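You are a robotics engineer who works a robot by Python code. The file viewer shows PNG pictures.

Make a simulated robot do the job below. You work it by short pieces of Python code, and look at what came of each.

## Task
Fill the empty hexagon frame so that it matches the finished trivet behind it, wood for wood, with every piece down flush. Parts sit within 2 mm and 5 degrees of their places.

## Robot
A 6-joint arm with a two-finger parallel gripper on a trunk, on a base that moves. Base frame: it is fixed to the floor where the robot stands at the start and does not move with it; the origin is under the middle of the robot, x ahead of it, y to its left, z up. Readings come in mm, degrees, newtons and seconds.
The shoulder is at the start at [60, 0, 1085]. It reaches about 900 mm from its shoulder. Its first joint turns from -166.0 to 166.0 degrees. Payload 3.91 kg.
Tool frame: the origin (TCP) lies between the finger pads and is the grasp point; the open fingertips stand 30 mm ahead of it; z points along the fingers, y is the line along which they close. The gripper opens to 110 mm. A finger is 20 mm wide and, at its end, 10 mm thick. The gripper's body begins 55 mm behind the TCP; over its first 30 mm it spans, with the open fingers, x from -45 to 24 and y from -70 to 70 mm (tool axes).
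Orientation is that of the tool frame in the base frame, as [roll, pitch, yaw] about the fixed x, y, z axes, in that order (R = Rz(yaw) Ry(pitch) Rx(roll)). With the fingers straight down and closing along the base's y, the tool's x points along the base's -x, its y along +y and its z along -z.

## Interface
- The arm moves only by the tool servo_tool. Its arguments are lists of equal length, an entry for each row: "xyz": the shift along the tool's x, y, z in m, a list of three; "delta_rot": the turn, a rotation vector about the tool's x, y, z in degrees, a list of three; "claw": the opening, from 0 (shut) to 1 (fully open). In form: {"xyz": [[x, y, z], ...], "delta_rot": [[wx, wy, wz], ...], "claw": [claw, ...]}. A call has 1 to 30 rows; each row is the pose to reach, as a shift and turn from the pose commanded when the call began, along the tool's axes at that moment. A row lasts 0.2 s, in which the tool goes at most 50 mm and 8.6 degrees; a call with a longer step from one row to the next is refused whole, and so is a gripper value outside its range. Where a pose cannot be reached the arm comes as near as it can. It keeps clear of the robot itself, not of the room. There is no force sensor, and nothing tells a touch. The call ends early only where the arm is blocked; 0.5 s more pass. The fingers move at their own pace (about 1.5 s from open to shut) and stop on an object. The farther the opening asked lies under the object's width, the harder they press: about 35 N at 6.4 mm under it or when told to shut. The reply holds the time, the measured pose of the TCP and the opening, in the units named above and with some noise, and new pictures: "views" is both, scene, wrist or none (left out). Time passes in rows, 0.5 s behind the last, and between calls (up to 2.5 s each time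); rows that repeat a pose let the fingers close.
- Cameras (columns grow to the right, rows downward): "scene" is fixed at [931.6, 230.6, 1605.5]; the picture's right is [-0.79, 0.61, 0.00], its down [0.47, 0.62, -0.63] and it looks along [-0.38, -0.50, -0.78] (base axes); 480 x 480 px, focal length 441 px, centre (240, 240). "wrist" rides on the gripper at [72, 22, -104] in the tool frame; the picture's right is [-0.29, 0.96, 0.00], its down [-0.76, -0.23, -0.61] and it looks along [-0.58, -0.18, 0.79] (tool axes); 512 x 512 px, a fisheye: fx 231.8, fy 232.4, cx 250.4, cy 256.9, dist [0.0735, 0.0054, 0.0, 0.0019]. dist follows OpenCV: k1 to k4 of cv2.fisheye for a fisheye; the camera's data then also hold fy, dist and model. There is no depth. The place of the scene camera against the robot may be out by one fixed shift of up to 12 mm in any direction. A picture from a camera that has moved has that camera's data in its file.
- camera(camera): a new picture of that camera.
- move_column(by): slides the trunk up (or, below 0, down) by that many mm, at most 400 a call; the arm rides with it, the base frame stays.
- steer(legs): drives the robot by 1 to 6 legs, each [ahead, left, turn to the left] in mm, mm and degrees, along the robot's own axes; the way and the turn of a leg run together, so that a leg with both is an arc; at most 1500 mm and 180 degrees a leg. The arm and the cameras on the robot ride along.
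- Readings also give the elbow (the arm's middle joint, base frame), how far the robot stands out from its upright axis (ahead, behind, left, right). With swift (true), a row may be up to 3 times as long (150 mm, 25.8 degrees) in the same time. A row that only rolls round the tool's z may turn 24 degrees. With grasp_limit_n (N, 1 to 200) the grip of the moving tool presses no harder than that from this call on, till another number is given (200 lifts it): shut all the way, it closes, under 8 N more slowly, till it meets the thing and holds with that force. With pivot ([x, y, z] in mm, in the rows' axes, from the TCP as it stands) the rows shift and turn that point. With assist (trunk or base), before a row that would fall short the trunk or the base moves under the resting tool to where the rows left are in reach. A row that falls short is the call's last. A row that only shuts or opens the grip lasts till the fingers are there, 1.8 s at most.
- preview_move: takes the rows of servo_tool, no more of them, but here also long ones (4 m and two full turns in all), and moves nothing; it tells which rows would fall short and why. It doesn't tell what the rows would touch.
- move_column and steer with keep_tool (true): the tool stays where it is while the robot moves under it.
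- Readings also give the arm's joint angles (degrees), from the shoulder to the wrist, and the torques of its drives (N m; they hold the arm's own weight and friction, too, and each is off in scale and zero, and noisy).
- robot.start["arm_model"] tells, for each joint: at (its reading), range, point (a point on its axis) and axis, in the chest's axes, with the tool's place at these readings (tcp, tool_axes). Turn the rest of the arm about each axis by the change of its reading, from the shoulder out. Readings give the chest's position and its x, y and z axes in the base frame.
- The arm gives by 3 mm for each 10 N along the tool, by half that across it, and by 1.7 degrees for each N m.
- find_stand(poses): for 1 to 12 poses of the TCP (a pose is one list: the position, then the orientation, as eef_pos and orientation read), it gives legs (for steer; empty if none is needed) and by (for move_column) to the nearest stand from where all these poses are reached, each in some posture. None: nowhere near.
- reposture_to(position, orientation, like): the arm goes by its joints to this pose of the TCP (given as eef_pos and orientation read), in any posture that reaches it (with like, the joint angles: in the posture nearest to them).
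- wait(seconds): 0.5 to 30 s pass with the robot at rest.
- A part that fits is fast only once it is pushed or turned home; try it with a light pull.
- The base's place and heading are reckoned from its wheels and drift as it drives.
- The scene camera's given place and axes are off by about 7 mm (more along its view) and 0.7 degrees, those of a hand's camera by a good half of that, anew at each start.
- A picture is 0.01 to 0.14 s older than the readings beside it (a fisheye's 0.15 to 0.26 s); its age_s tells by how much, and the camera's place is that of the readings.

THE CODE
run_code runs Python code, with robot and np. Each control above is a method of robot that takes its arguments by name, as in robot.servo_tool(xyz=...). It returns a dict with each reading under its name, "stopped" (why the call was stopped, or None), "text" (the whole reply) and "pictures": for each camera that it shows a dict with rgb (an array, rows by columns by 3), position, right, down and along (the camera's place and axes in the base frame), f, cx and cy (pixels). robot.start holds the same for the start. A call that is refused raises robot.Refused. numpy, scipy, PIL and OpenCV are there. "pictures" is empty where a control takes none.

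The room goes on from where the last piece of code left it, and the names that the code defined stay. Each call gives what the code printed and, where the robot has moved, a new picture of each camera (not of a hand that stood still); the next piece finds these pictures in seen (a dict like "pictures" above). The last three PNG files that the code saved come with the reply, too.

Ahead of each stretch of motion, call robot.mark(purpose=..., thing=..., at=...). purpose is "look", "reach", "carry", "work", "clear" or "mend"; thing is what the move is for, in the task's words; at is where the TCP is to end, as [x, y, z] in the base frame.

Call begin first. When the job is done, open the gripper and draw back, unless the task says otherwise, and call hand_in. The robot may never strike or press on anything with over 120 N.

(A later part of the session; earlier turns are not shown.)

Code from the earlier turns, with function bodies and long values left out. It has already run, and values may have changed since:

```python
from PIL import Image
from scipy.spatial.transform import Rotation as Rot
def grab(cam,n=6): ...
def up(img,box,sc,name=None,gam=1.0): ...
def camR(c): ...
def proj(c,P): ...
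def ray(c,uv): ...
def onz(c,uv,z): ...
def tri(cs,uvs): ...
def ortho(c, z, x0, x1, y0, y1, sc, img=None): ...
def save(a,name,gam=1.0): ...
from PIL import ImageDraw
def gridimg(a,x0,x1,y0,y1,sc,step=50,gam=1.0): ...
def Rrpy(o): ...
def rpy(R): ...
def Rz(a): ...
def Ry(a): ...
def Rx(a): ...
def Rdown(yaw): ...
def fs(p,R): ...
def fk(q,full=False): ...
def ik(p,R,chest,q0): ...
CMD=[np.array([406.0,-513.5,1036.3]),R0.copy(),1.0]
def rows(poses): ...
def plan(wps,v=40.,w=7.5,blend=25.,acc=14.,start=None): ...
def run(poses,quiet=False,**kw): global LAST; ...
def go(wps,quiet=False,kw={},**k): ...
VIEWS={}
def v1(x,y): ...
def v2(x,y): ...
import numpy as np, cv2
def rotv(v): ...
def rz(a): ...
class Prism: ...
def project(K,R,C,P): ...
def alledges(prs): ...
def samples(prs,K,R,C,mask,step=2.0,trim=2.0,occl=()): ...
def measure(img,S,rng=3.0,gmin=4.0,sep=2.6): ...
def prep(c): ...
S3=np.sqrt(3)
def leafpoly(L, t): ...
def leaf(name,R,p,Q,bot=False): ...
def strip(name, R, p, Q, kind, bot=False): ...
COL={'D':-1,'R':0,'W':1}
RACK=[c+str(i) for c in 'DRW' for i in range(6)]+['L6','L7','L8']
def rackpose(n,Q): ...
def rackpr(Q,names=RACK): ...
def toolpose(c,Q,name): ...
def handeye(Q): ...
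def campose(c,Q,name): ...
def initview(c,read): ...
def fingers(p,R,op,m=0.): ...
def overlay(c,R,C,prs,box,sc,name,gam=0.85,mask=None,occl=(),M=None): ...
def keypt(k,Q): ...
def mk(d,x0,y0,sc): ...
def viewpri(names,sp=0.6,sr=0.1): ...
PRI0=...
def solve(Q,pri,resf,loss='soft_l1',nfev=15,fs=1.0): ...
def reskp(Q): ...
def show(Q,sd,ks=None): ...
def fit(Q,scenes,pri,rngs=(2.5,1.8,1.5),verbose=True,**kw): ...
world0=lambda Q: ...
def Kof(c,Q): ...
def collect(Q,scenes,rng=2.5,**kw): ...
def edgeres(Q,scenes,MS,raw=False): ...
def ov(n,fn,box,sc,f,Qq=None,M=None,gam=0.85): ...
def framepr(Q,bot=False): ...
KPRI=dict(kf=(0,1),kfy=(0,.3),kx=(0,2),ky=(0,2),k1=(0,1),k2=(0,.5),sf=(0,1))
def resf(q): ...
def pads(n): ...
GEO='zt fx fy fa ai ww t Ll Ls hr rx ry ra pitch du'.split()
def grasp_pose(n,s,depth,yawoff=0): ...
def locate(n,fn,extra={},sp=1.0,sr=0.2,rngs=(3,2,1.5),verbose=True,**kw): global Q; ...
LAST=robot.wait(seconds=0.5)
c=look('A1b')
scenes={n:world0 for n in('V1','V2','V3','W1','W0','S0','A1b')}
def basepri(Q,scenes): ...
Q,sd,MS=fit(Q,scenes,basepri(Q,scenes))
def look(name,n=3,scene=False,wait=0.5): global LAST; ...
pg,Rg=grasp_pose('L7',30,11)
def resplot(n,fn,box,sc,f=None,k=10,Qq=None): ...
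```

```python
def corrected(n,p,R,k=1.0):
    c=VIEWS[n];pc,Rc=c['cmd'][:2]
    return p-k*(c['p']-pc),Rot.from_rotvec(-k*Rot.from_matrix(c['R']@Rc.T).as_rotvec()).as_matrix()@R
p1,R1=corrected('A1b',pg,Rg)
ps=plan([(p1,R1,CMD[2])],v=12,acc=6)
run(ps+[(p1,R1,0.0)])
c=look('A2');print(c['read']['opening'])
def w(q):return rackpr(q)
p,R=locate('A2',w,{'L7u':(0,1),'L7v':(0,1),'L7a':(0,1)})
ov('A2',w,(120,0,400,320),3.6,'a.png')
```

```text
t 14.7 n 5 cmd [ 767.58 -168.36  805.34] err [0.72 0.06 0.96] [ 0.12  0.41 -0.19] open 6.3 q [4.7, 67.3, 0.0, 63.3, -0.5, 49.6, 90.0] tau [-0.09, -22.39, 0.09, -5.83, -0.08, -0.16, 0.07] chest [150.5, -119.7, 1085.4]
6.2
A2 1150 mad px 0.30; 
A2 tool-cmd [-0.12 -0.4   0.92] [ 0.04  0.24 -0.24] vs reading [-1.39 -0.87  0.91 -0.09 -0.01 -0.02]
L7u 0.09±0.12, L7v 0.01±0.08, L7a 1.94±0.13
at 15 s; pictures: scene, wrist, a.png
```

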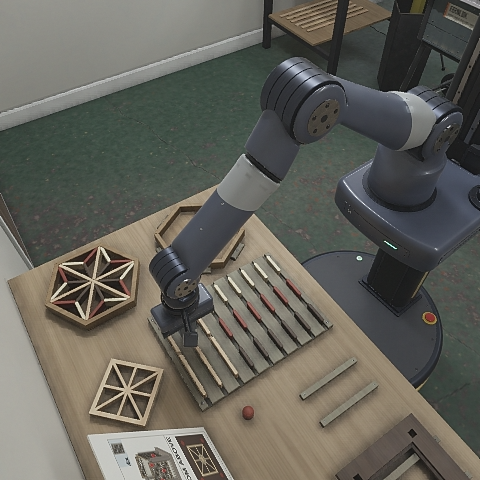

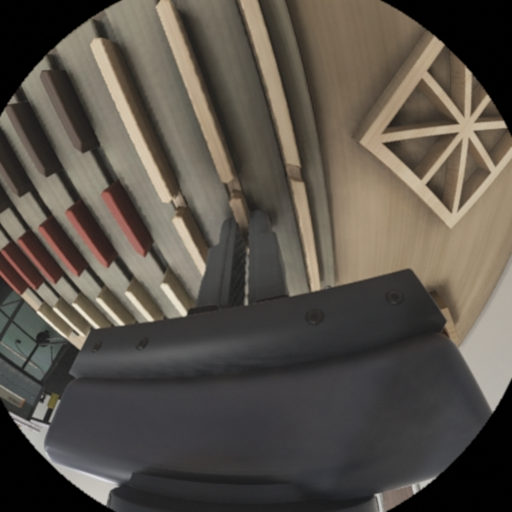

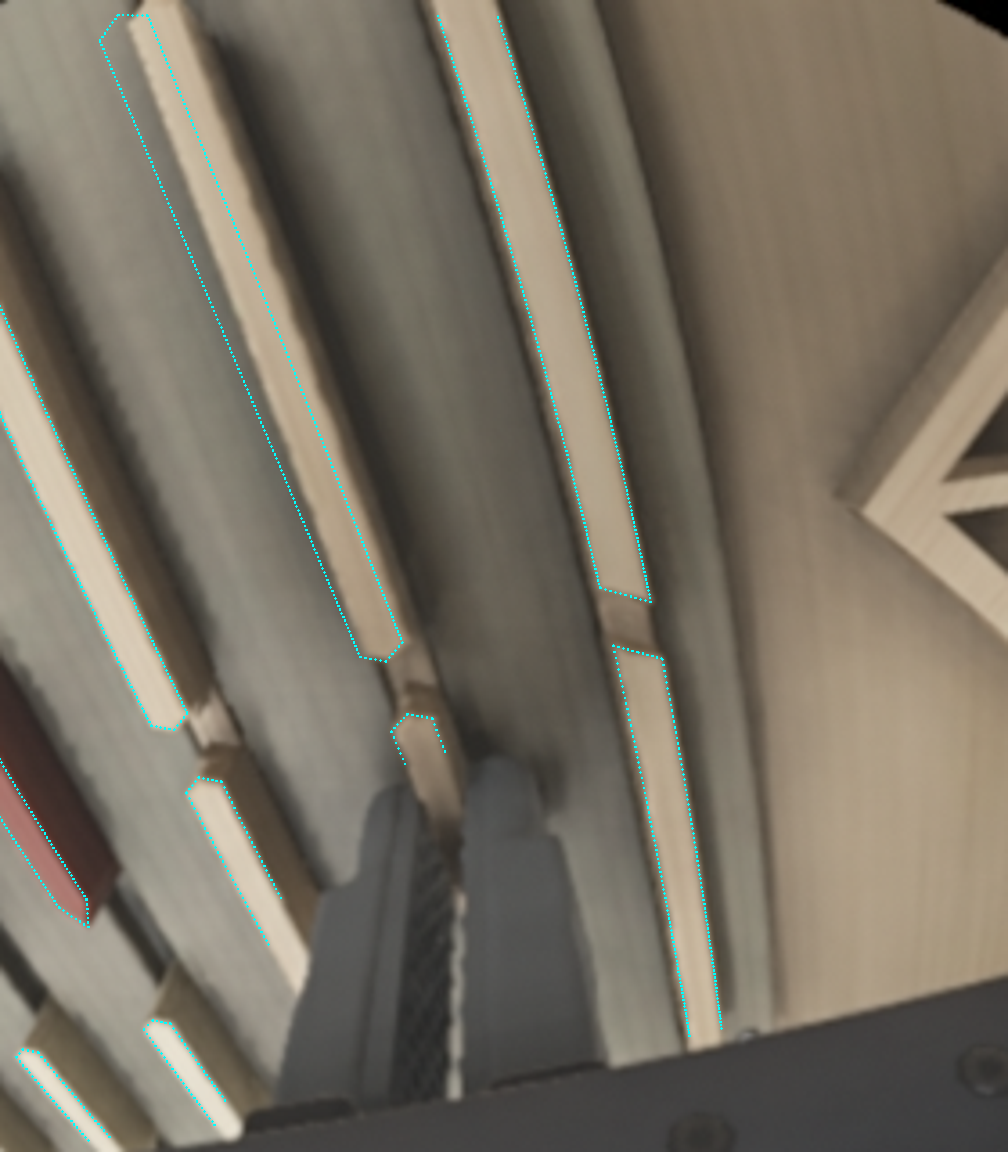

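```python
for k in('L7u','L7v','L7a'):Q[k]=0
rest=[n for n in RACK if n!='L7']
p,R=locate('A2',lambda q:rackpr(q,rest))
a=ov('A2',w,(130,0,300,240),4.5,None)
b=ov('A1b',w,(130,0,300,240),4.5,None)
im=Image.new('RGB',(1530,1080));im.paste(a,(0,0));im.paste(b,(765,0));im.save('a.png')
```

```text
A2 1092 mad px 0.30; 
A2 tool-cmd [-0.11 -0.35  0.92] [ 0.03  0.25 -0.23] vs reading [-1.39 -0.82  0.91 -0.1  -0.01 -0.01]
at 15 s; pictures: a.png
```

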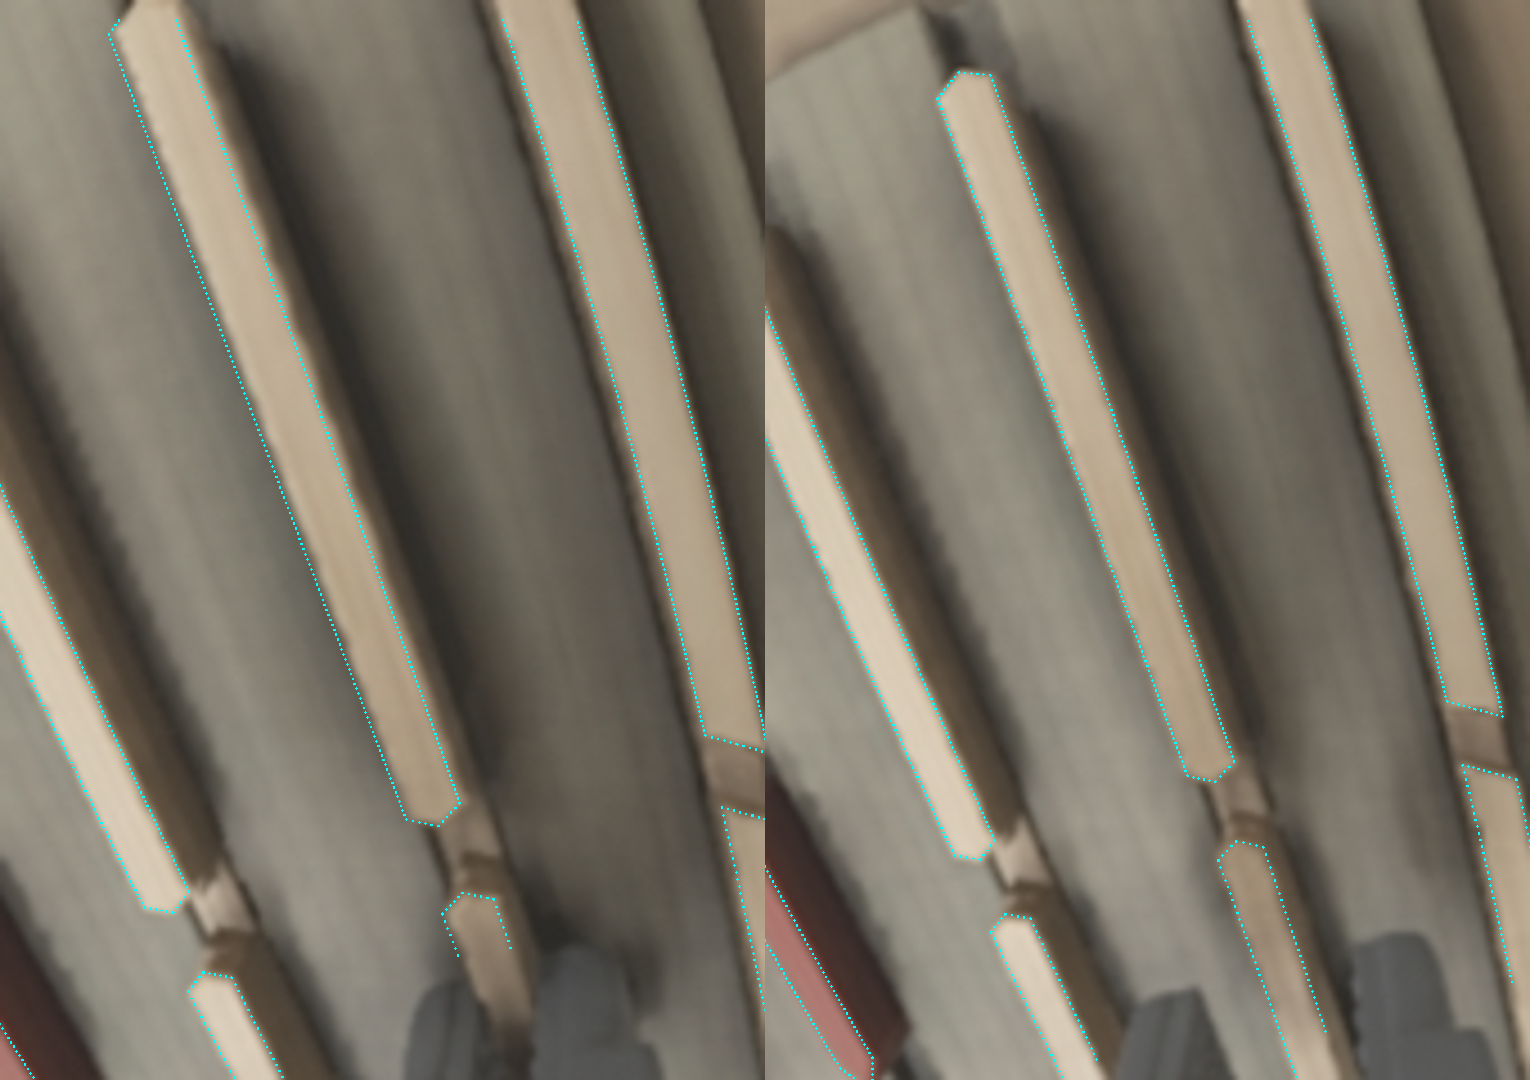

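```python
ST={n:dict(kind=('leaf' if n[0]!='L' else 'B' if n=='L8' else 'A'),at='rack') for n in RACK}
def offs(n,q,R,p):
    return R@rotv([q.get(n+'r',0),q.get(n+'p',0),q.get(n+'a',0)]),p+R@np.array([q.get(n+k,0) for k in'uvw'])
def clear_offs(n):
    for k in'uvwrpa':Q.pop(n+k,None)
def racknom(n,q):
    i=int(n[1]);u=COL.get(n[0],0)*q['du'];R=rz(q['ra']-90)
    return R,np.array([q['rx'],q['ry'],q['zt']+q['hr']+q['H']])+R@np.array([u,(i-3)*q['pitch'],0])
def framenom(hd,rad,side,q):
    # heading hd of the piece's +x relative to the frame; centre given in frame axes
    return rz(q['fa']+hd),np.array([q['fx'],q['fy'],q['zt']+q['H']])+rz(q['fa'])@np.array([rad,side,0])
def piecepose(n,q,view=None,st=None):
    s=(st or ST)[n]
    if s['at']=='rack':R,p=racknom(n,q)
    elif s['at']=='frame':R,p=framenom(*s['nom'],q)
    elif s['at']=='free':R,p=s['R'],s['p']
    else:
        tp,tR=toolpose(VIEWS[view],q,view);R,p=tR@s['R'],tp+tR@s['p']
    return offs(n,q,R,p)
def piecepr(n,q,view=None,bot=False,st=None):
    R,p=piecepose(n,q,view,st);k=(st or ST)[n]['kind']
    return leaf(n,R,p,q,bot) if k=='leaf' else strip(n,R,p,q,k,bot)
def scene_fn(view,what=('frame','rack','placed'),quiet=(),bot=False):
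    """edges of the kinds in what are fitted; the others only hide things"""
    st={n:dict(s) for n,s in ST.items()}
    def fn(q):
        out=[]
        def add(prs,on):
            for p in prs:
                if not on:p.top=[];p.bot=[];p.vert=[]
                out.append(p)
        add(framepr(q),'frame' in what)
        for n,s in st.items():
            g={'frame':'placed'}.get(s['at'],s['at'])
            on=(g in what or n in what) and n not in quiet
            if g=='rack' and not on:continue
            add(piecepr(n,q,view,bot and g=='hand',st),on)
        return out
    return fn
def take(n,view):
    R,p=piecepose(n,Q);tp,tR=toolpose(VIEWS[view],Q,view);clear_offs(n)
    ST[n].update(at='hand',R=tR.T@R,p=tR.T@(p-tp))
def inhand(n):
    R,p=offs(n,Q,ST[n]['R'],ST[n]['p']);return R,p
def showhand(n):
    R,p=inhand(n);Rn=np.round(R);print(n,'in hand p',p,'rot off (tool axes)',np.degrees(Rot.from_matrix(R@Rn.T).as_rotvec()))
def fitpiece(n,view,pri,rngs=(2.5,1.8,1.5),bot=False,**kw):
    global Q
    q,sd,M=fit(Q,{view:scene_fn(view,(n,),bot=bot)},{n+k:(v if isinstance(v,tuple) else (0,v)) for k,v in pri.items()},rngs=rngs,**kw);Q=q;show(Q,sd);return M[view]
take('L7','A2');showhand('L7')
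Q['L7a']=-.45;Q['L7v']=.2
fitpiece('L7','A2',dict(u=.5,v=.5,a=.5,w=.1,p=.1));showhand('L7')
```

```text
L7 in hand p [30.35 -0.2  19.26] rot off (tool axes) [-0.13  0.38 -0.1 ]
A2 199 mad px 0.23; 
L7u -0.04±0.09, L7v 0.69±0.04, L7a -0.03±0.04, L7w -0.02±0.09, L7p -0.03±0.09
L7 in hand p [30.38  0.48 19.28] rot off (tool axes) [-0.13  0.35 -0.07]
at 15 s; pictures: none, as the robot has not moved
```

```python
def toolfor(n,R,p):
    Rh,ph=inhand(n);Rt=R@Rh.T;return p-Rt@ph,Rt
UP=np.array([0,0,1.])
Rd,pd=framenom(-90,0,0,Q);pt,Rt=toolfor('L7',Rd,pd);print(pt,rpy(Rt))
robot.mark(purpose="carry",thing="bottom long strip into the hexagon frame",at=pt.tolist())
go([(CMD[0]+UP*48,CMD[1],0,20),(pt+UP*48,Rt,0),(pt+UP*26,Rt,0,12)],blend=18)
c=look('A3',scene=True)
p,R=locate('A3',scene_fn('A3',('frame','rack')))
fitpiece('L7','A3',{k:(Q.get('L7'+k,0),s) for k,s in dict(u=.5,v=.5,a=.5,w=.1,p=.1).items()});showhand('L7')
def err(n,view,Rd,pd):
    R,p=piecepose(n,Q,view);e=Rd.T@(p-pd);er=np.degrees(Rot.from_matrix(Rd.T@R).as_rotvec());print(n,'err along,across,up',e,'roll,pitch,yaw',er);return e,er
err('L7','A3',Rd,pd)
ov('A3',scene_fn('A3',('frame','rack','hand')),(0,0,480,330),3,'a.png')
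```

```text
[ 589.58 -411.29  805.58] [-179.87    0.35   85.43]
t 18.4 n 14 cmd [ 589.58 -411.29  831.58] err [-0.08  0.09 -0.78] [0.06 0.16 0.07] open 6.2 q [37.3, 55.8, 0.0, 84.3, -0.6, 39.9, 57.6] tau [0.14, -19.93, 0.05, -4.08, -0.02, -0.1, 0.02] chest [149.3, -121.1, 1084.8]
A3 638 mad px 0.35; 
A3 tool-cmd [-1.87 -0.25  1.55] [ 0.11 -0.21 -0.02] vs reading [-2.31 -0.77  1.6   0.12 -0.15  0.02]
A3 191 mad px 0.30; 
L7u 0.01±0.11, L7v 0.69±0.04, L7a -0.16±0.04, L7w -0.12±0.09, L7p -0.13±0.09
L7 in hand p [30.34  0.49 19.37] rot off (tool axes) [-0.13  0.25  0.06]
L7 err along,across,up [ 0.4  -1.76 27.53] roll,pitch,yaw [ 0.2   0.02 -0.15]
at 19 s; pictures: scene, wrist, a.png
```

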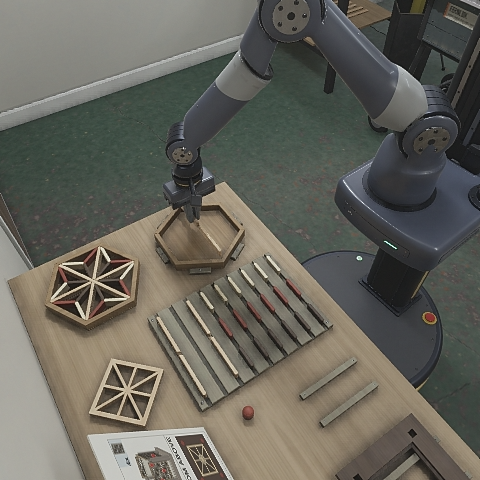

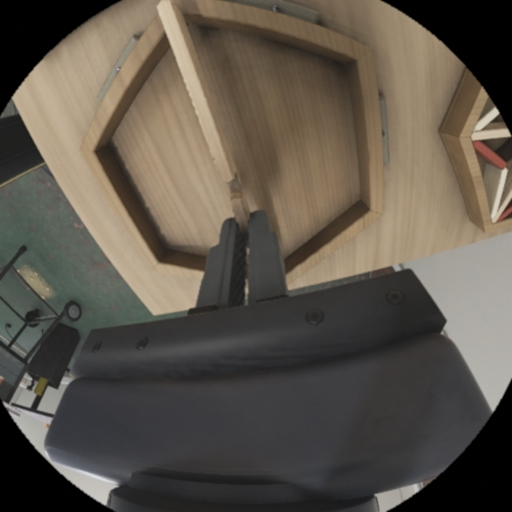

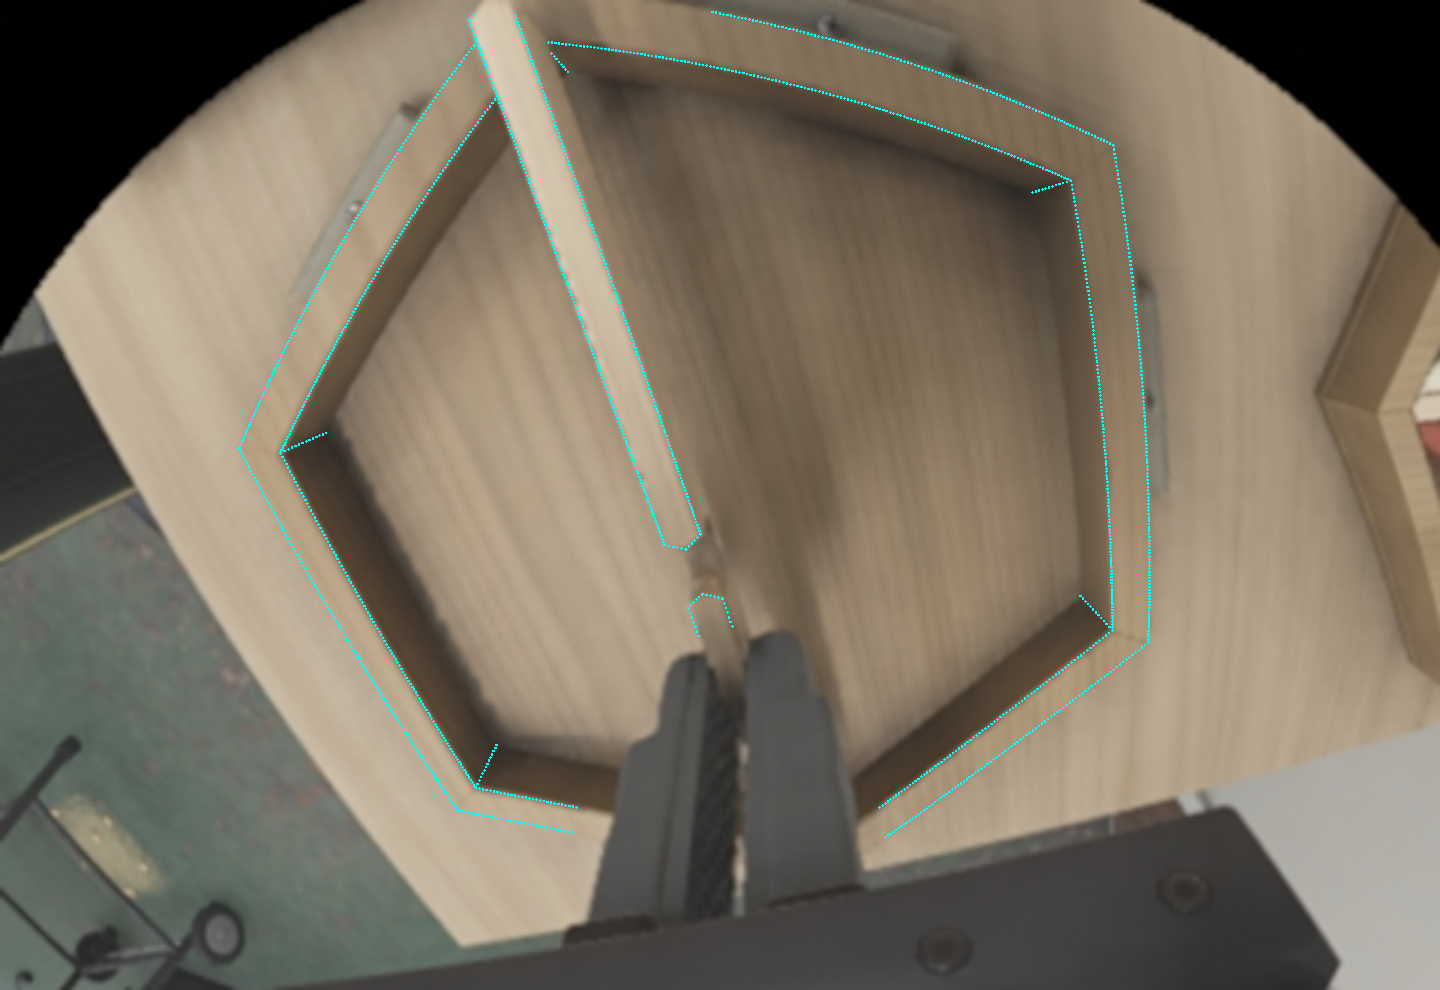

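```python
SC={n:world0 for n in('V1','V2','V3','W1','W0','S0','A1b')}
SC['A2']=lambda q:rackpr(q,rest)
SC['A3']=scene_fn('A3',('frame',))
Qb=dict(Q)
Q,sd,MS=fit(Q,SC,basepri(Q,SC));show(Q,sd,[k for k in sd if '_' not in k or k[0]=='A'])
p,R=locate('A3',scene_fn('A3',('frame',)))
fitpiece('L7','A3',{k:(Q.get('L7'+k,0),s) for k,s in dict(u=.5,v=.5,a=.5,w=.1,p=.1).items()});showhand('L7')
Rd,pd=framenom(-90,0,0,Q);err('L7','A3',Rd,pd)
resplot('A3',scene_fn('A3',('frame','hand')),(60,0,420,300),3.6,'a.png');resplot('V1',world0,(100,0,420,280),3.4,'b.png')
```

```text
V1 1113 mad px 0.21; V2 1286 mad px 0.30; V3 1152 mad px 0.29; W1 303 mad px 0.16; W0 88 mad px 0.18; S0 724 mad px 0.15; A1b 1297 mad px 0.37; A2 1093 mad px 0.30; A3 638 mad px 0.31; 
hx -0.89±0.47, hy 1.76±0.28, hz 4.39±0.01, ha 0.27±0.07, hb 0.23±0.08, hc -0.26±0.10, sx 10.08±2.08, sy 0.79±2.57, sz 10.13±2.21, sa -0.22±0.09, sb 0.04±0.12, sc -0.35±0.10, kf 0.26±0.15, kfy 0.09±0.05, kx -0.27±0.30, ky 0.86±0.28, k1 0.05±0.12, k2 -0.22±0.06, sf -0.13±0.27, A1b_x 1.00±0.38, A1b_y 0.69±0.38, A1b_z -0.99±0.32, A1b_a 0.04±0.06, A1b_b -0.03±0.06, A1b_c 0.08±0.06, A2_x -0.44±0.38, A2_y -0.16±0.38, A2_z 0.08±0.32, A2_a -0.08±0.06, A2_b 0.03±0.06, A2_c 0.00±0.06, A3_x -0.88±0.43, A3_y -0.42±0.40, A3_z 0.90±0.33, A3_a 0.11±0.08, A3_b -0.15±0.07, A3_c 0.02±0.07, zt 764.29±0.40, fx 593.66±0.45, fy -381.27±0.48, fa -4.40±0.09, ai 86.81±0.11, ww 10.15±0.03, t 6.70±0.02, Ll 51.93±0.10, Ls 198.53±0.28, hr 0.59±0.11, rx 626.76±0.46, ry -127.62±0.52, ra -4.25±0.09, pitch 35.99±0.04, du 77.15±0.10, bias -0.11±0.01, sbias 0.02±0.02, gap 9.22±0.12
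A3 636 mad px 0.30; 
A3 tool-cmd [-0.5   0.06  0.85] [ 0.13 -0.25 -0.01] vs reading [-0.94 -0.47  0.89  0.14 -0.19  0.02]
A3 192 mad px 0.31; 
L7u 0.36±0.11, L7v 0.58±0.04, L7a -0.04±0.04, L7w -0.21±0.09, L7p -0.23±0.09
L7 in hand p [29.99  0.38 19.47] rot off (tool axes) [-0.13  0.14 -0.06]
L7 err along,across,up [ 0.3  -1.75 27.56] roll,pitch,yaw [ 0.24 -0.05 -0.13]
at 19 s; pictures: a.png, b.png
```

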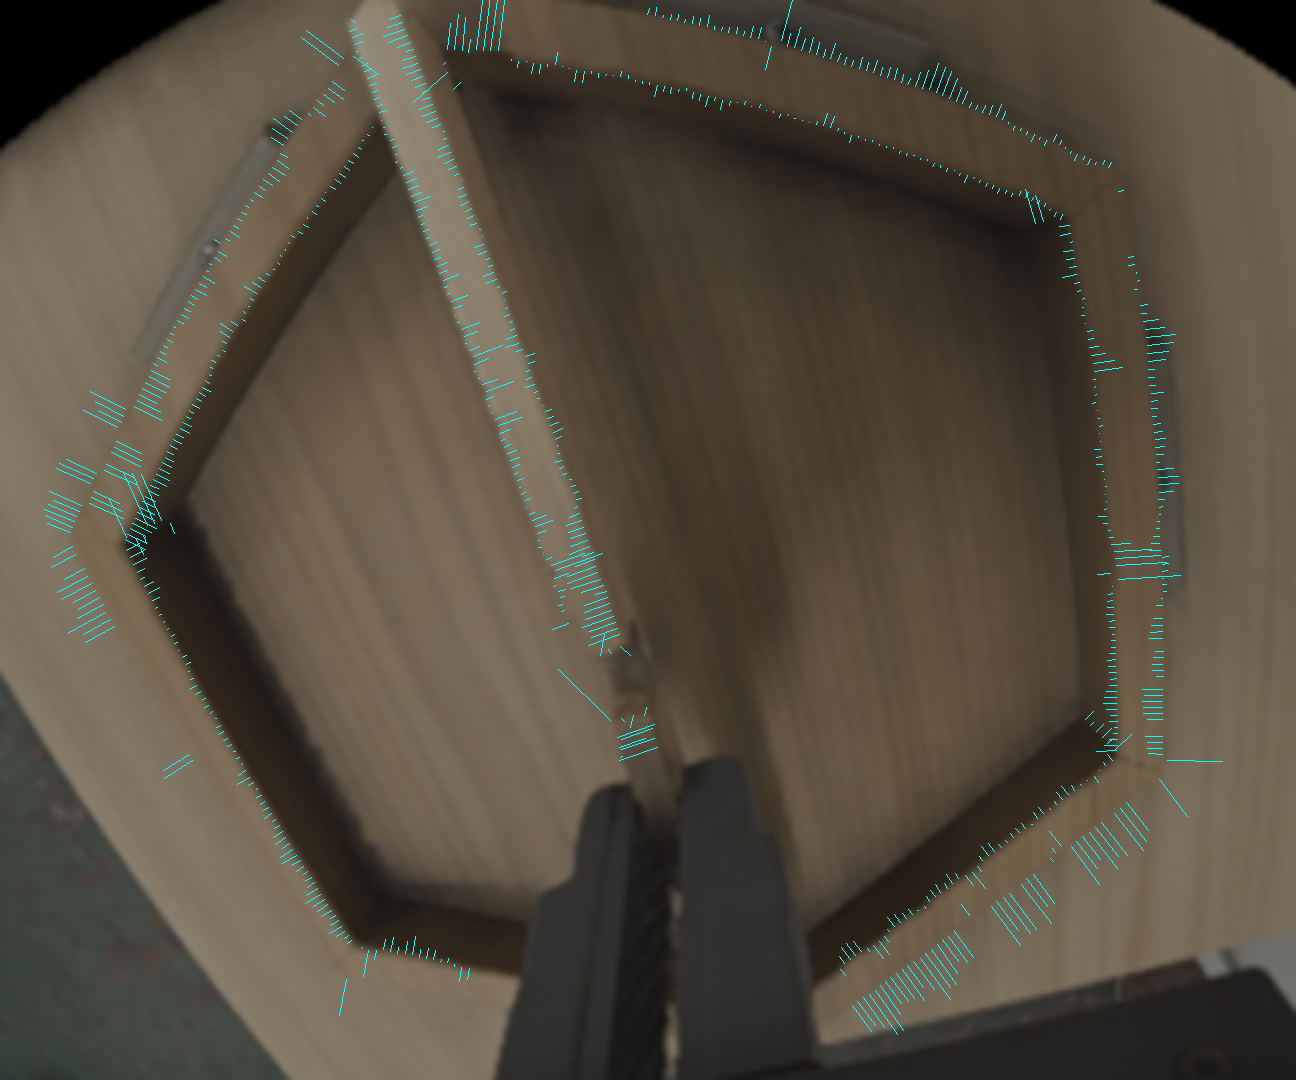

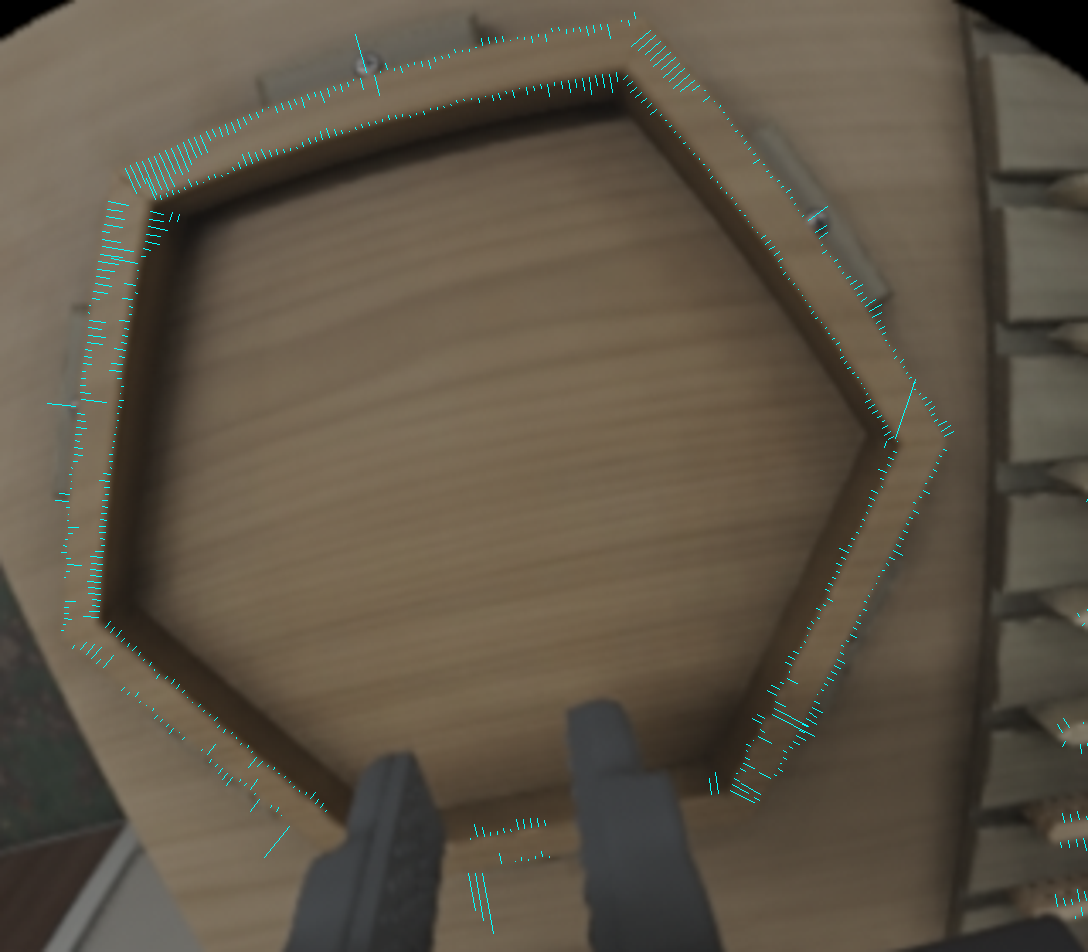

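```python
rackpose=racknom
def framepr(Q,bot=False,outer=False):
    out=[];ai=Q['ai'];ao=ai+Q['ww']
    for i in range(6):
        out.append(Prism('F%d'%i,[(ai,-ai/S3),(ao,-ao/S3),(ao,ao/S3),(ai,ai/S3)],0,Q['H'],rz(Q['fa']+60*i),(Q['fx'],Q['fy'],Q['zt']),top=[1,3] if outer else [3],bot=[3] if bot else [],vert=[0] if bot else []))
    return out
pri=basepri(Q,SC);pri.pop('ww')
Q,sd,MS=fit(Q,SC,pri);show(Q,sd,[k for k in sd if '_' not in k])
p,R=locate('A3',scene_fn('A3',('frame',)))
HP=dict(u=.3,v=.3,a=.3,w=.1,p=.1)
def refit_hand(n,view,s=HP,**kw):
    fitpiece(n,view,{k:(Q.get(n+k,0),v) for k,v in s.items()},**kw);showhand(n)
refit_hand('L7','A3')
Rd,pd=framenom(-90,0,0,Q);err('L7','A3',Rd,pd)
pt,Rt=toolfor('L7',Rd,pd);p1,R1=corrected('A3',pt+UP*23,Rt)
go([(p1,R1,0)],v=8,acc=4)
c=look('A4');locate('A4',scene_fn('A4',('frame',)));refit_hand('L7','A4');err('L7','A4',Rd,pd)
ov('A4',scene_fn('A4',('frame','hand'),bot=True),(130,0,290,120),8,'a.png')
```

```text
V1 800 mad px 0.15; V2 1123 mad px 0.30; V3 1085 mad px 0.21; W1 213 mad px 0.15; W0 40 mad px 0.19; S0 608 mad px 0.11; A1b 1315 mad px 0.27; A2 1083 mad px 0.28; A3 355 mad px 0.19; 
hx -0.85±0.47, hy 1.73±0.28, hz 4.39±0.01, ha 0.30±0.08, hb 0.26±0.09, hc -0.22±0.10, sx 10.74±2.39, sy -2.76±2.92, sz 8.95±2.30, sa -0.09±0.11, sb 0.11±0.15, sc -0.39±0.10, kf 0.25±0.16, kfy 0.09±0.06, kx -0.66±0.30, ky 0.72±0.29, k1 0.06±0.12, k2 -0.28±0.07, sf -0.15±0.28, zt 763.92±0.41, fx 593.73±0.46, fy -381.07±0.49, fa -4.49±0.10, ai 86.99±0.11, t 6.63±0.02, Ll 51.77±0.10, Ls 198.43±0.28, hr 1.14±0.12, rx 626.86±0.46, ry -127.73±0.52, ra -4.25±0.09, pitch 35.99±0.04, du 77.05±0.10, bias -0.15±0.01, sbias -0.03±0.02, gap 9.21±0.11
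A3 354 mad px 0.17; 
A3 tool-cmd [-0.47  0.26  0.69] [ 0.2  -0.26 -0.05] vs reading [-0.91 -0.26  0.74  0.21 -0.2  -0.02]
A3 190 mad px 0.27; 
L7u 0.36±0.10, L7v 0.62±0.04, L7a -0.04±0.04, L7w -0.27±0.09, L7p -0.29±0.09
L7 in hand p [29.99  0.42 19.53] rot off (tool axes) [-0.13  0.08 -0.05]
L7 err along,across,up [ 0.28 -1.74 27.76] roll,pitch,yaw [ 0.25 -0.04 -0.08]
t 20.0 n 3 cmd [ 591.45 -411.17  826.8 ] err [-0.35  0.37  1.3 ] [ 0.31  0.1  -0.01] open 6.2 q [37.1, 56.6, 0.0, 83.5, -0.6, 40.2, 57.8] tau [-0.23, -19.38, 0.16, -3.98, -0.11, 0.02, 0.08] chest [149.3, -121.1, 1084.8]
A4 362 mad px 0.17; 
A4 tool-cmd [-0.27  0.55  0.59] [ 0.48 -0.14 -0.18] vs reading [-0.33  0.02  0.18  0.1  -0.23  0.01]
A4 196 mad px 0.25; 
L7u 0.35±0.11, L7v 0.68±0.04, L7a 0.00±0.04, L7w -0.32±0.09, L7p -0.34±0.09
L7 in hand p [30.    0.48 19.59] rot off (tool axes) [-0.13  0.03 -0.1 ]
L7 err along,across,up [-0.4   0.26 22.98] roll,pitch,yaw [-0.14  0.21 -0.07]
at 20 s; pictures: scene, wrist, a.png
```

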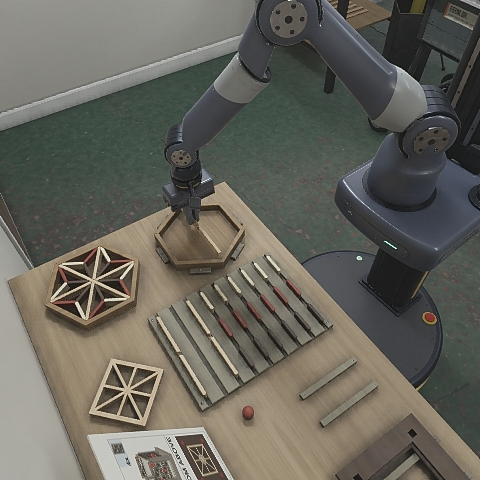

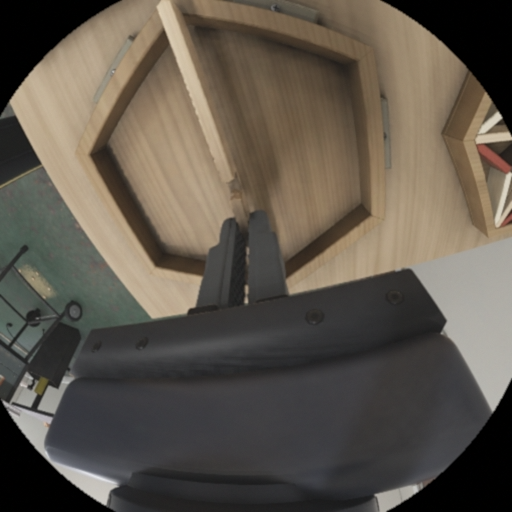

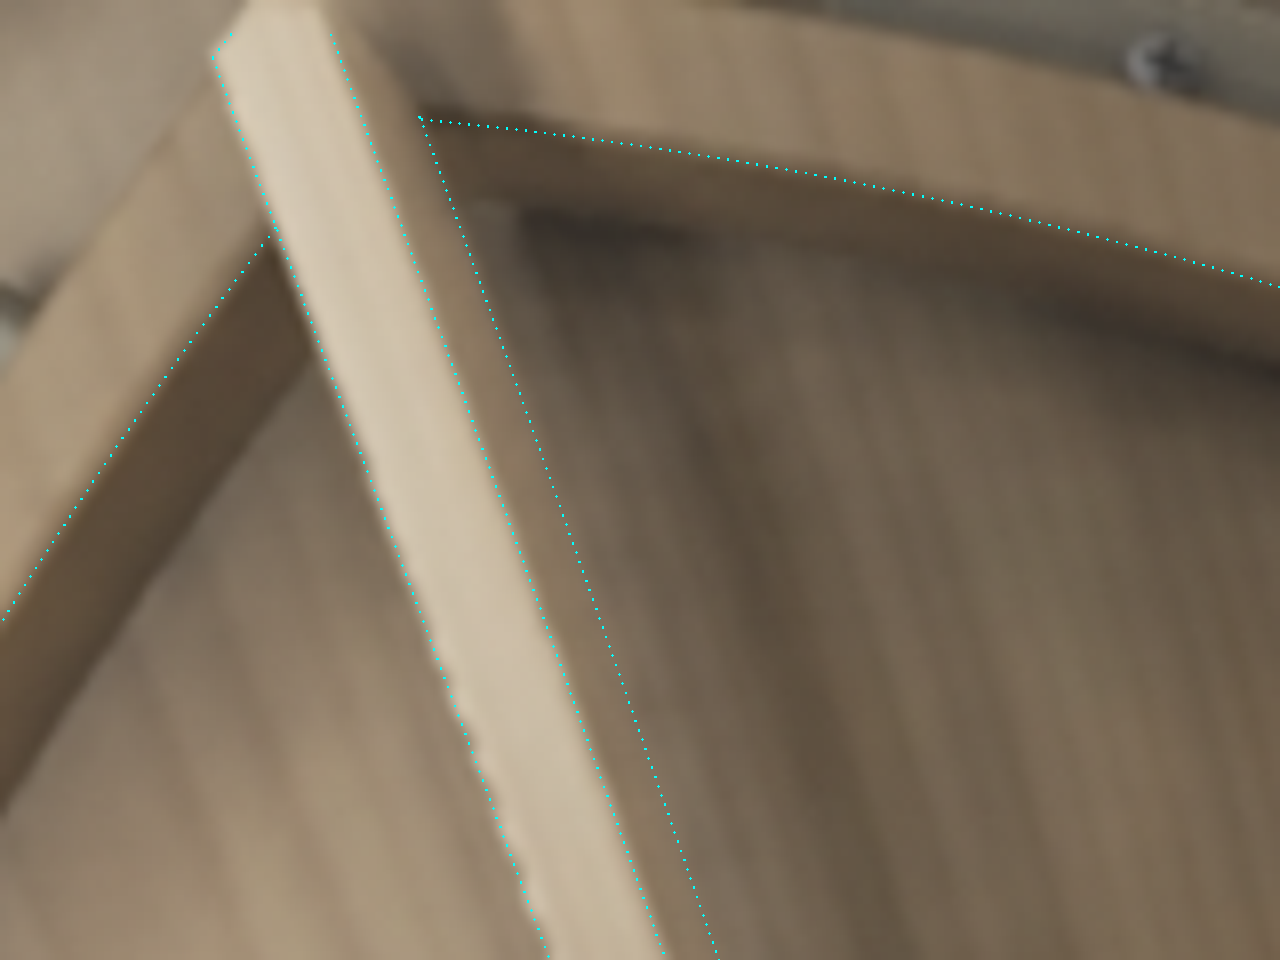

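```python
def refit_hand(n,view,s=dict(u=.3,v=.4,a=.3,w=.03,p=.02),**kw):
    fitpiece(n,view,{k:(0,v) for k,v in s.items()},**kw);showhand(n)
refit_hand('L7','A4');err('L7','A4',Rd,pd)
pt,Rt=toolfor('L7',Rd,pd);p1,R1=corrected('A4',pt,Rt)
go([(p1+UP*21,R1,0,6),(p1+UP*0.0,R1,0,7)],v=8,acc=4,blend=1)
c=look('A5');locate('A5',scene_fn('A5',('frame',)));refit_hand('L7','A5');err('L7','A5',Rd,pd)
ov('A5',scene_fn('A5',('frame','hand')),(130,0,290,220),5,'a.png')
```

```text
A4 197 mad px 0.29; 
L7u 0.27±0.11, L7v 0.73±0.04, L7a -0.09±0.04, L7w -0.01±0.03, L7p -0.00±0.02
L7 in hand p [30.08  0.52 19.27] rot off (tool axes) [-0.13  0.37 -0.01]
L7 err along,across,up [-0.48  0.3  23.3 ] roll,pitch,yaw [-0.15  0.55 -0.16]
t 21.9 n 6 cmd [ 591.17 -411.44  803.79] err [-1.17  1.14 11.61] [-0.15 -0.12 -0.07] open 6.5 q [36.9, 58.2, 0.0, 83.4, -1.4, 38.0, 58.5] tau [1.09, -6.64, 0.07, -1.41, -0.33, -1.33, 0.07] chest [147.3, -119.1, 1083.9]
A5 398 mad px 0.19; 
A5 tool-cmd [-0.39  1.17 11.77] [ 0.15 -0.44 -0.22] vs reading [ 0.36  0.26  0.71  0.11 -0.21 -0.14]
A5 195 mad px 0.57; 
L7u -0.29±0.15, L7v 0.76±0.04, L7a -1.05±0.04, L7w -0.01±0.03, L7p -0.01±0.02
L7 in hand p [30.64  0.56 19.27] rot off (tool axes) [-0.13  0.37  0.95]
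L7 err along,across,up [-1.07 -0.   11.02] roll,pitch,yaw [ 0.33 -0.3  -1.01]
at 22 s; pictures: scene, wrist, a.png
```

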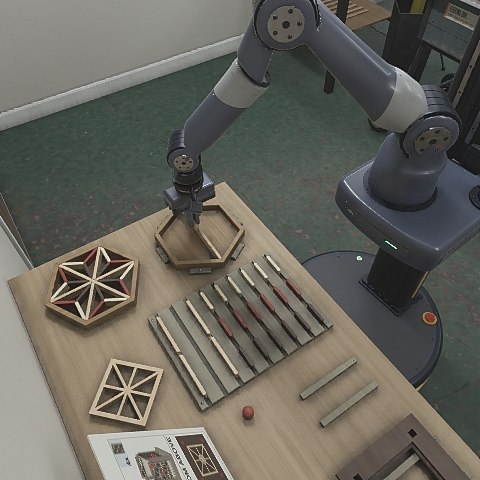

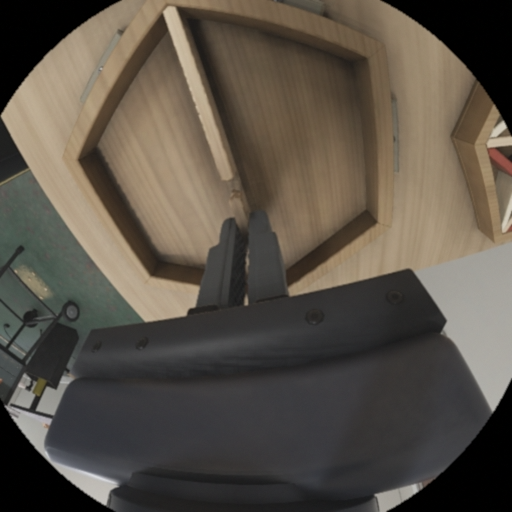

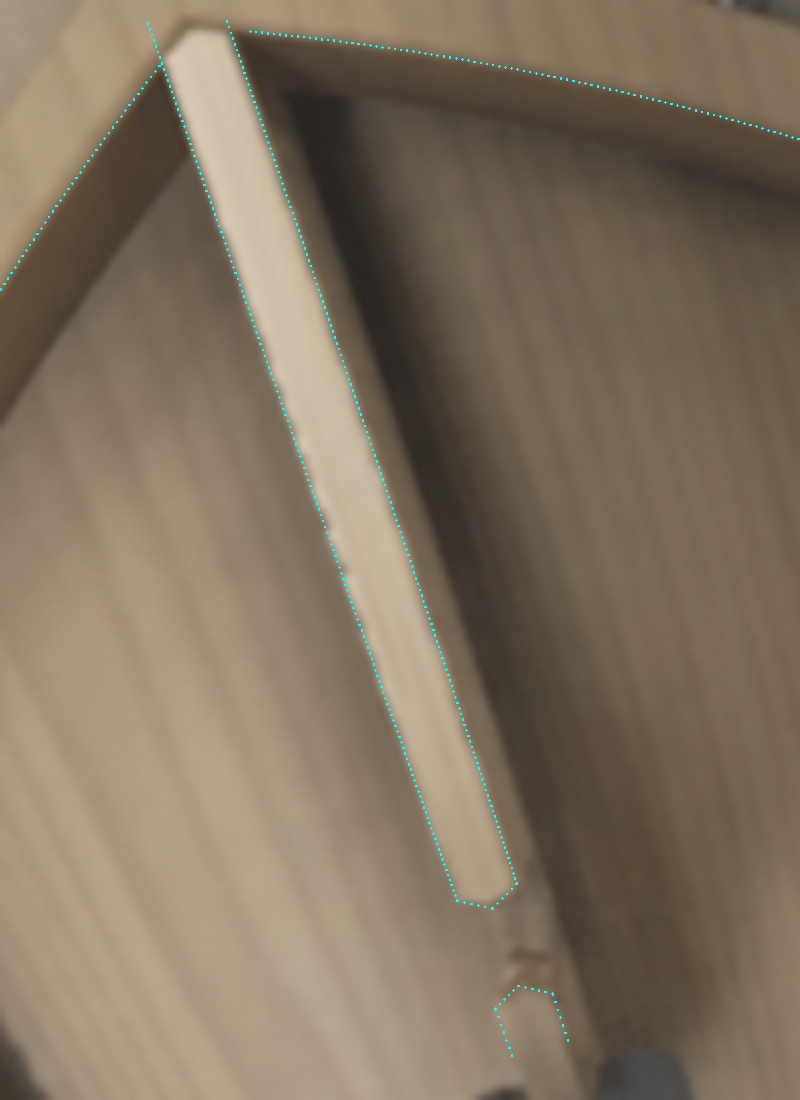

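```python
Q.update(L7a=0,L7p=-5.5,L7w=-3,L7u=0,L7v=.7)
refit_hand('L7','A5',dict(u=2,v=.4,a=.3,w=5,p=10));err('L7','A5',Rd,pd)
def ends(n,view):
    R,p=piecepose(n,Q,view);L=Q['Ls'] if n[0]=='L' else Q['Ll']
    for nm,x,z in(('far top',L/2,0),('far bot',L/2,-21),('near top',-L/2,0),('near bot',-L/2,-21)):
        print(nm,Rd.T@(p+R@np.array([x,0,z])-pd))
ends('L7','A5');print('vertex',Q['ai']*2/S3)
s=grab('scene',4);VIEWS['Stmp']=s
a=up(s['rgb'],(150,190,250,280),8)
b=ov('A5',scene_fn('A5',('frame','hand')),(150,0,270,220),4.5,None)
im=Image.new('RGB',(1340,990));im.paste(a,(0,0));im.paste(b,(800,0));im.save('a.png')
```

```text
A5 193 mad px 0.23; 
L7u 0.03±0.29, L7v 0.29±0.17, L7a -0.28±0.14, L7w -2.35±0.88, L7p -4.17±0.74
L7 in hand p [30.33  0.1  21.61] rot off (tool axes) [-0.14 -3.8   0.18]
L7 err along,across,up [-0.74 -0.45  8.68] roll,pitch,yaw [ 0.33 -4.47 -0.25]
far top [98.17 -0.91 16.41]
far bot [99.81 -0.79 -4.53]
near top [-99.65   0.     0.95]
near bot [-98.01   0.12 -19.99]
vertex 100.44793139058686
at 22 s; pictures: a.png
```

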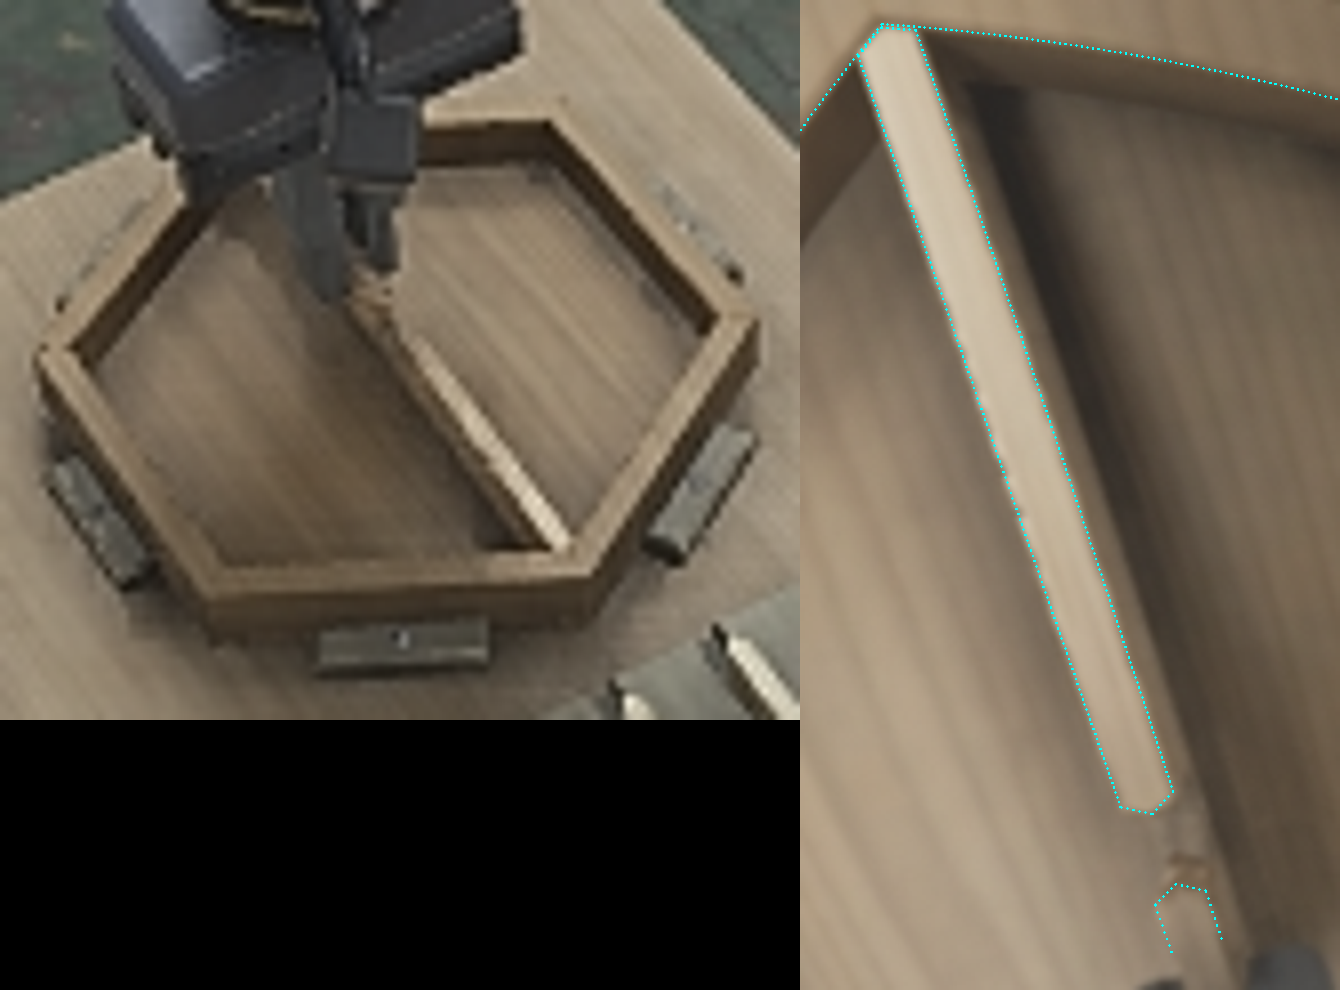

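```python
mk_=np.zeros((480,480),np.uint8);cv2.fillPoly(mk_,[np.array([(150,228),(196,228),(200,222),(250,215),(250,280),(150,280)])],1);s['mask']=mk_>0
fnA=scene_fn('A5',('hand',),bot=False)
for p0,w0 in((-4.5,-2.3),(-6.3,-0.5)):
    q=dict(Q);q.update(L7p=p0,L7w=w0)
    q,sd,M=fit(q,{'A5':fnA,'Stmp':fnA},dict(L7u=(0,2),L7v=(.7,.3),L7a=(-.05,.2),L7w=(0,5),L7p=(0,10)),rngs=(1.5,1.2,1.2),sep=1.5);show(q,sd)
    Qs=Q;Q=q;ends('L7','A5');Q=Qs
ov('Stmp',scene_fn('A5',('hand','frame'),bot=True),(180,215,240,275),16,'a.png',q)
# piece height from its lower edge in the hand, and the frame's from its inner foot
for v in('A3','A4'):
    q=dict(Q);q.update(L7u=.27,L7v=.7,L7a=-.05,L7w=0,L7p=0)
    def fnH(qq,v=v):
        R,p=piecepose('L7',qq,v);q2=dict(qq);q2['H']=qq['Hp'];return strip('L7',R,p,q2,'A',True)
    q['Hp']=20;q,sd,M=fit(q,{v:fnH},dict(L7v=(.7,.3),L7a=(0,.3),Hp=(20,5)),gmin=2);show(q,sd)
```

```text
A5 192 mad px 0.22; Stmp 31 mad px 0.20; 
L7u -0.20±0.24, L7v 0.48±0.14, L7a -0.13±0.11, L7w -1.49±0.71, L7p -4.87±0.59
far top [97.84 -0.49 18.48]
far bot [99.73 -0.37 -2.43]
near top [-99.78  -0.06   0.6 ]
near bot [-97.89   0.05 -20.31]
A5 192 mad px 0.22; Stmp 31 mad px 0.20; 
L7u -0.20±0.24, L7v 0.48±0.14, L7a -0.13±0.11, L7w -1.48±0.71, L7p -4.88±0.59
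far top [97.84 -0.49 18.49]
far bot [99.73 -0.37 -2.43]
near top [-99.78  -0.06   0.6 ]
near bot [-97.89   0.05 -20.32]
A3 272 mad px 0.29; 
L7v 0.66±0.04, L7a -0.12±0.03, Hp 20.40±0.27
A4 285 mad px 0.30; 
L7v 0.72±0.03, L7a -0.09±0.03, Hp 20.71±0.30
at 22 s; pictures: a.png
```

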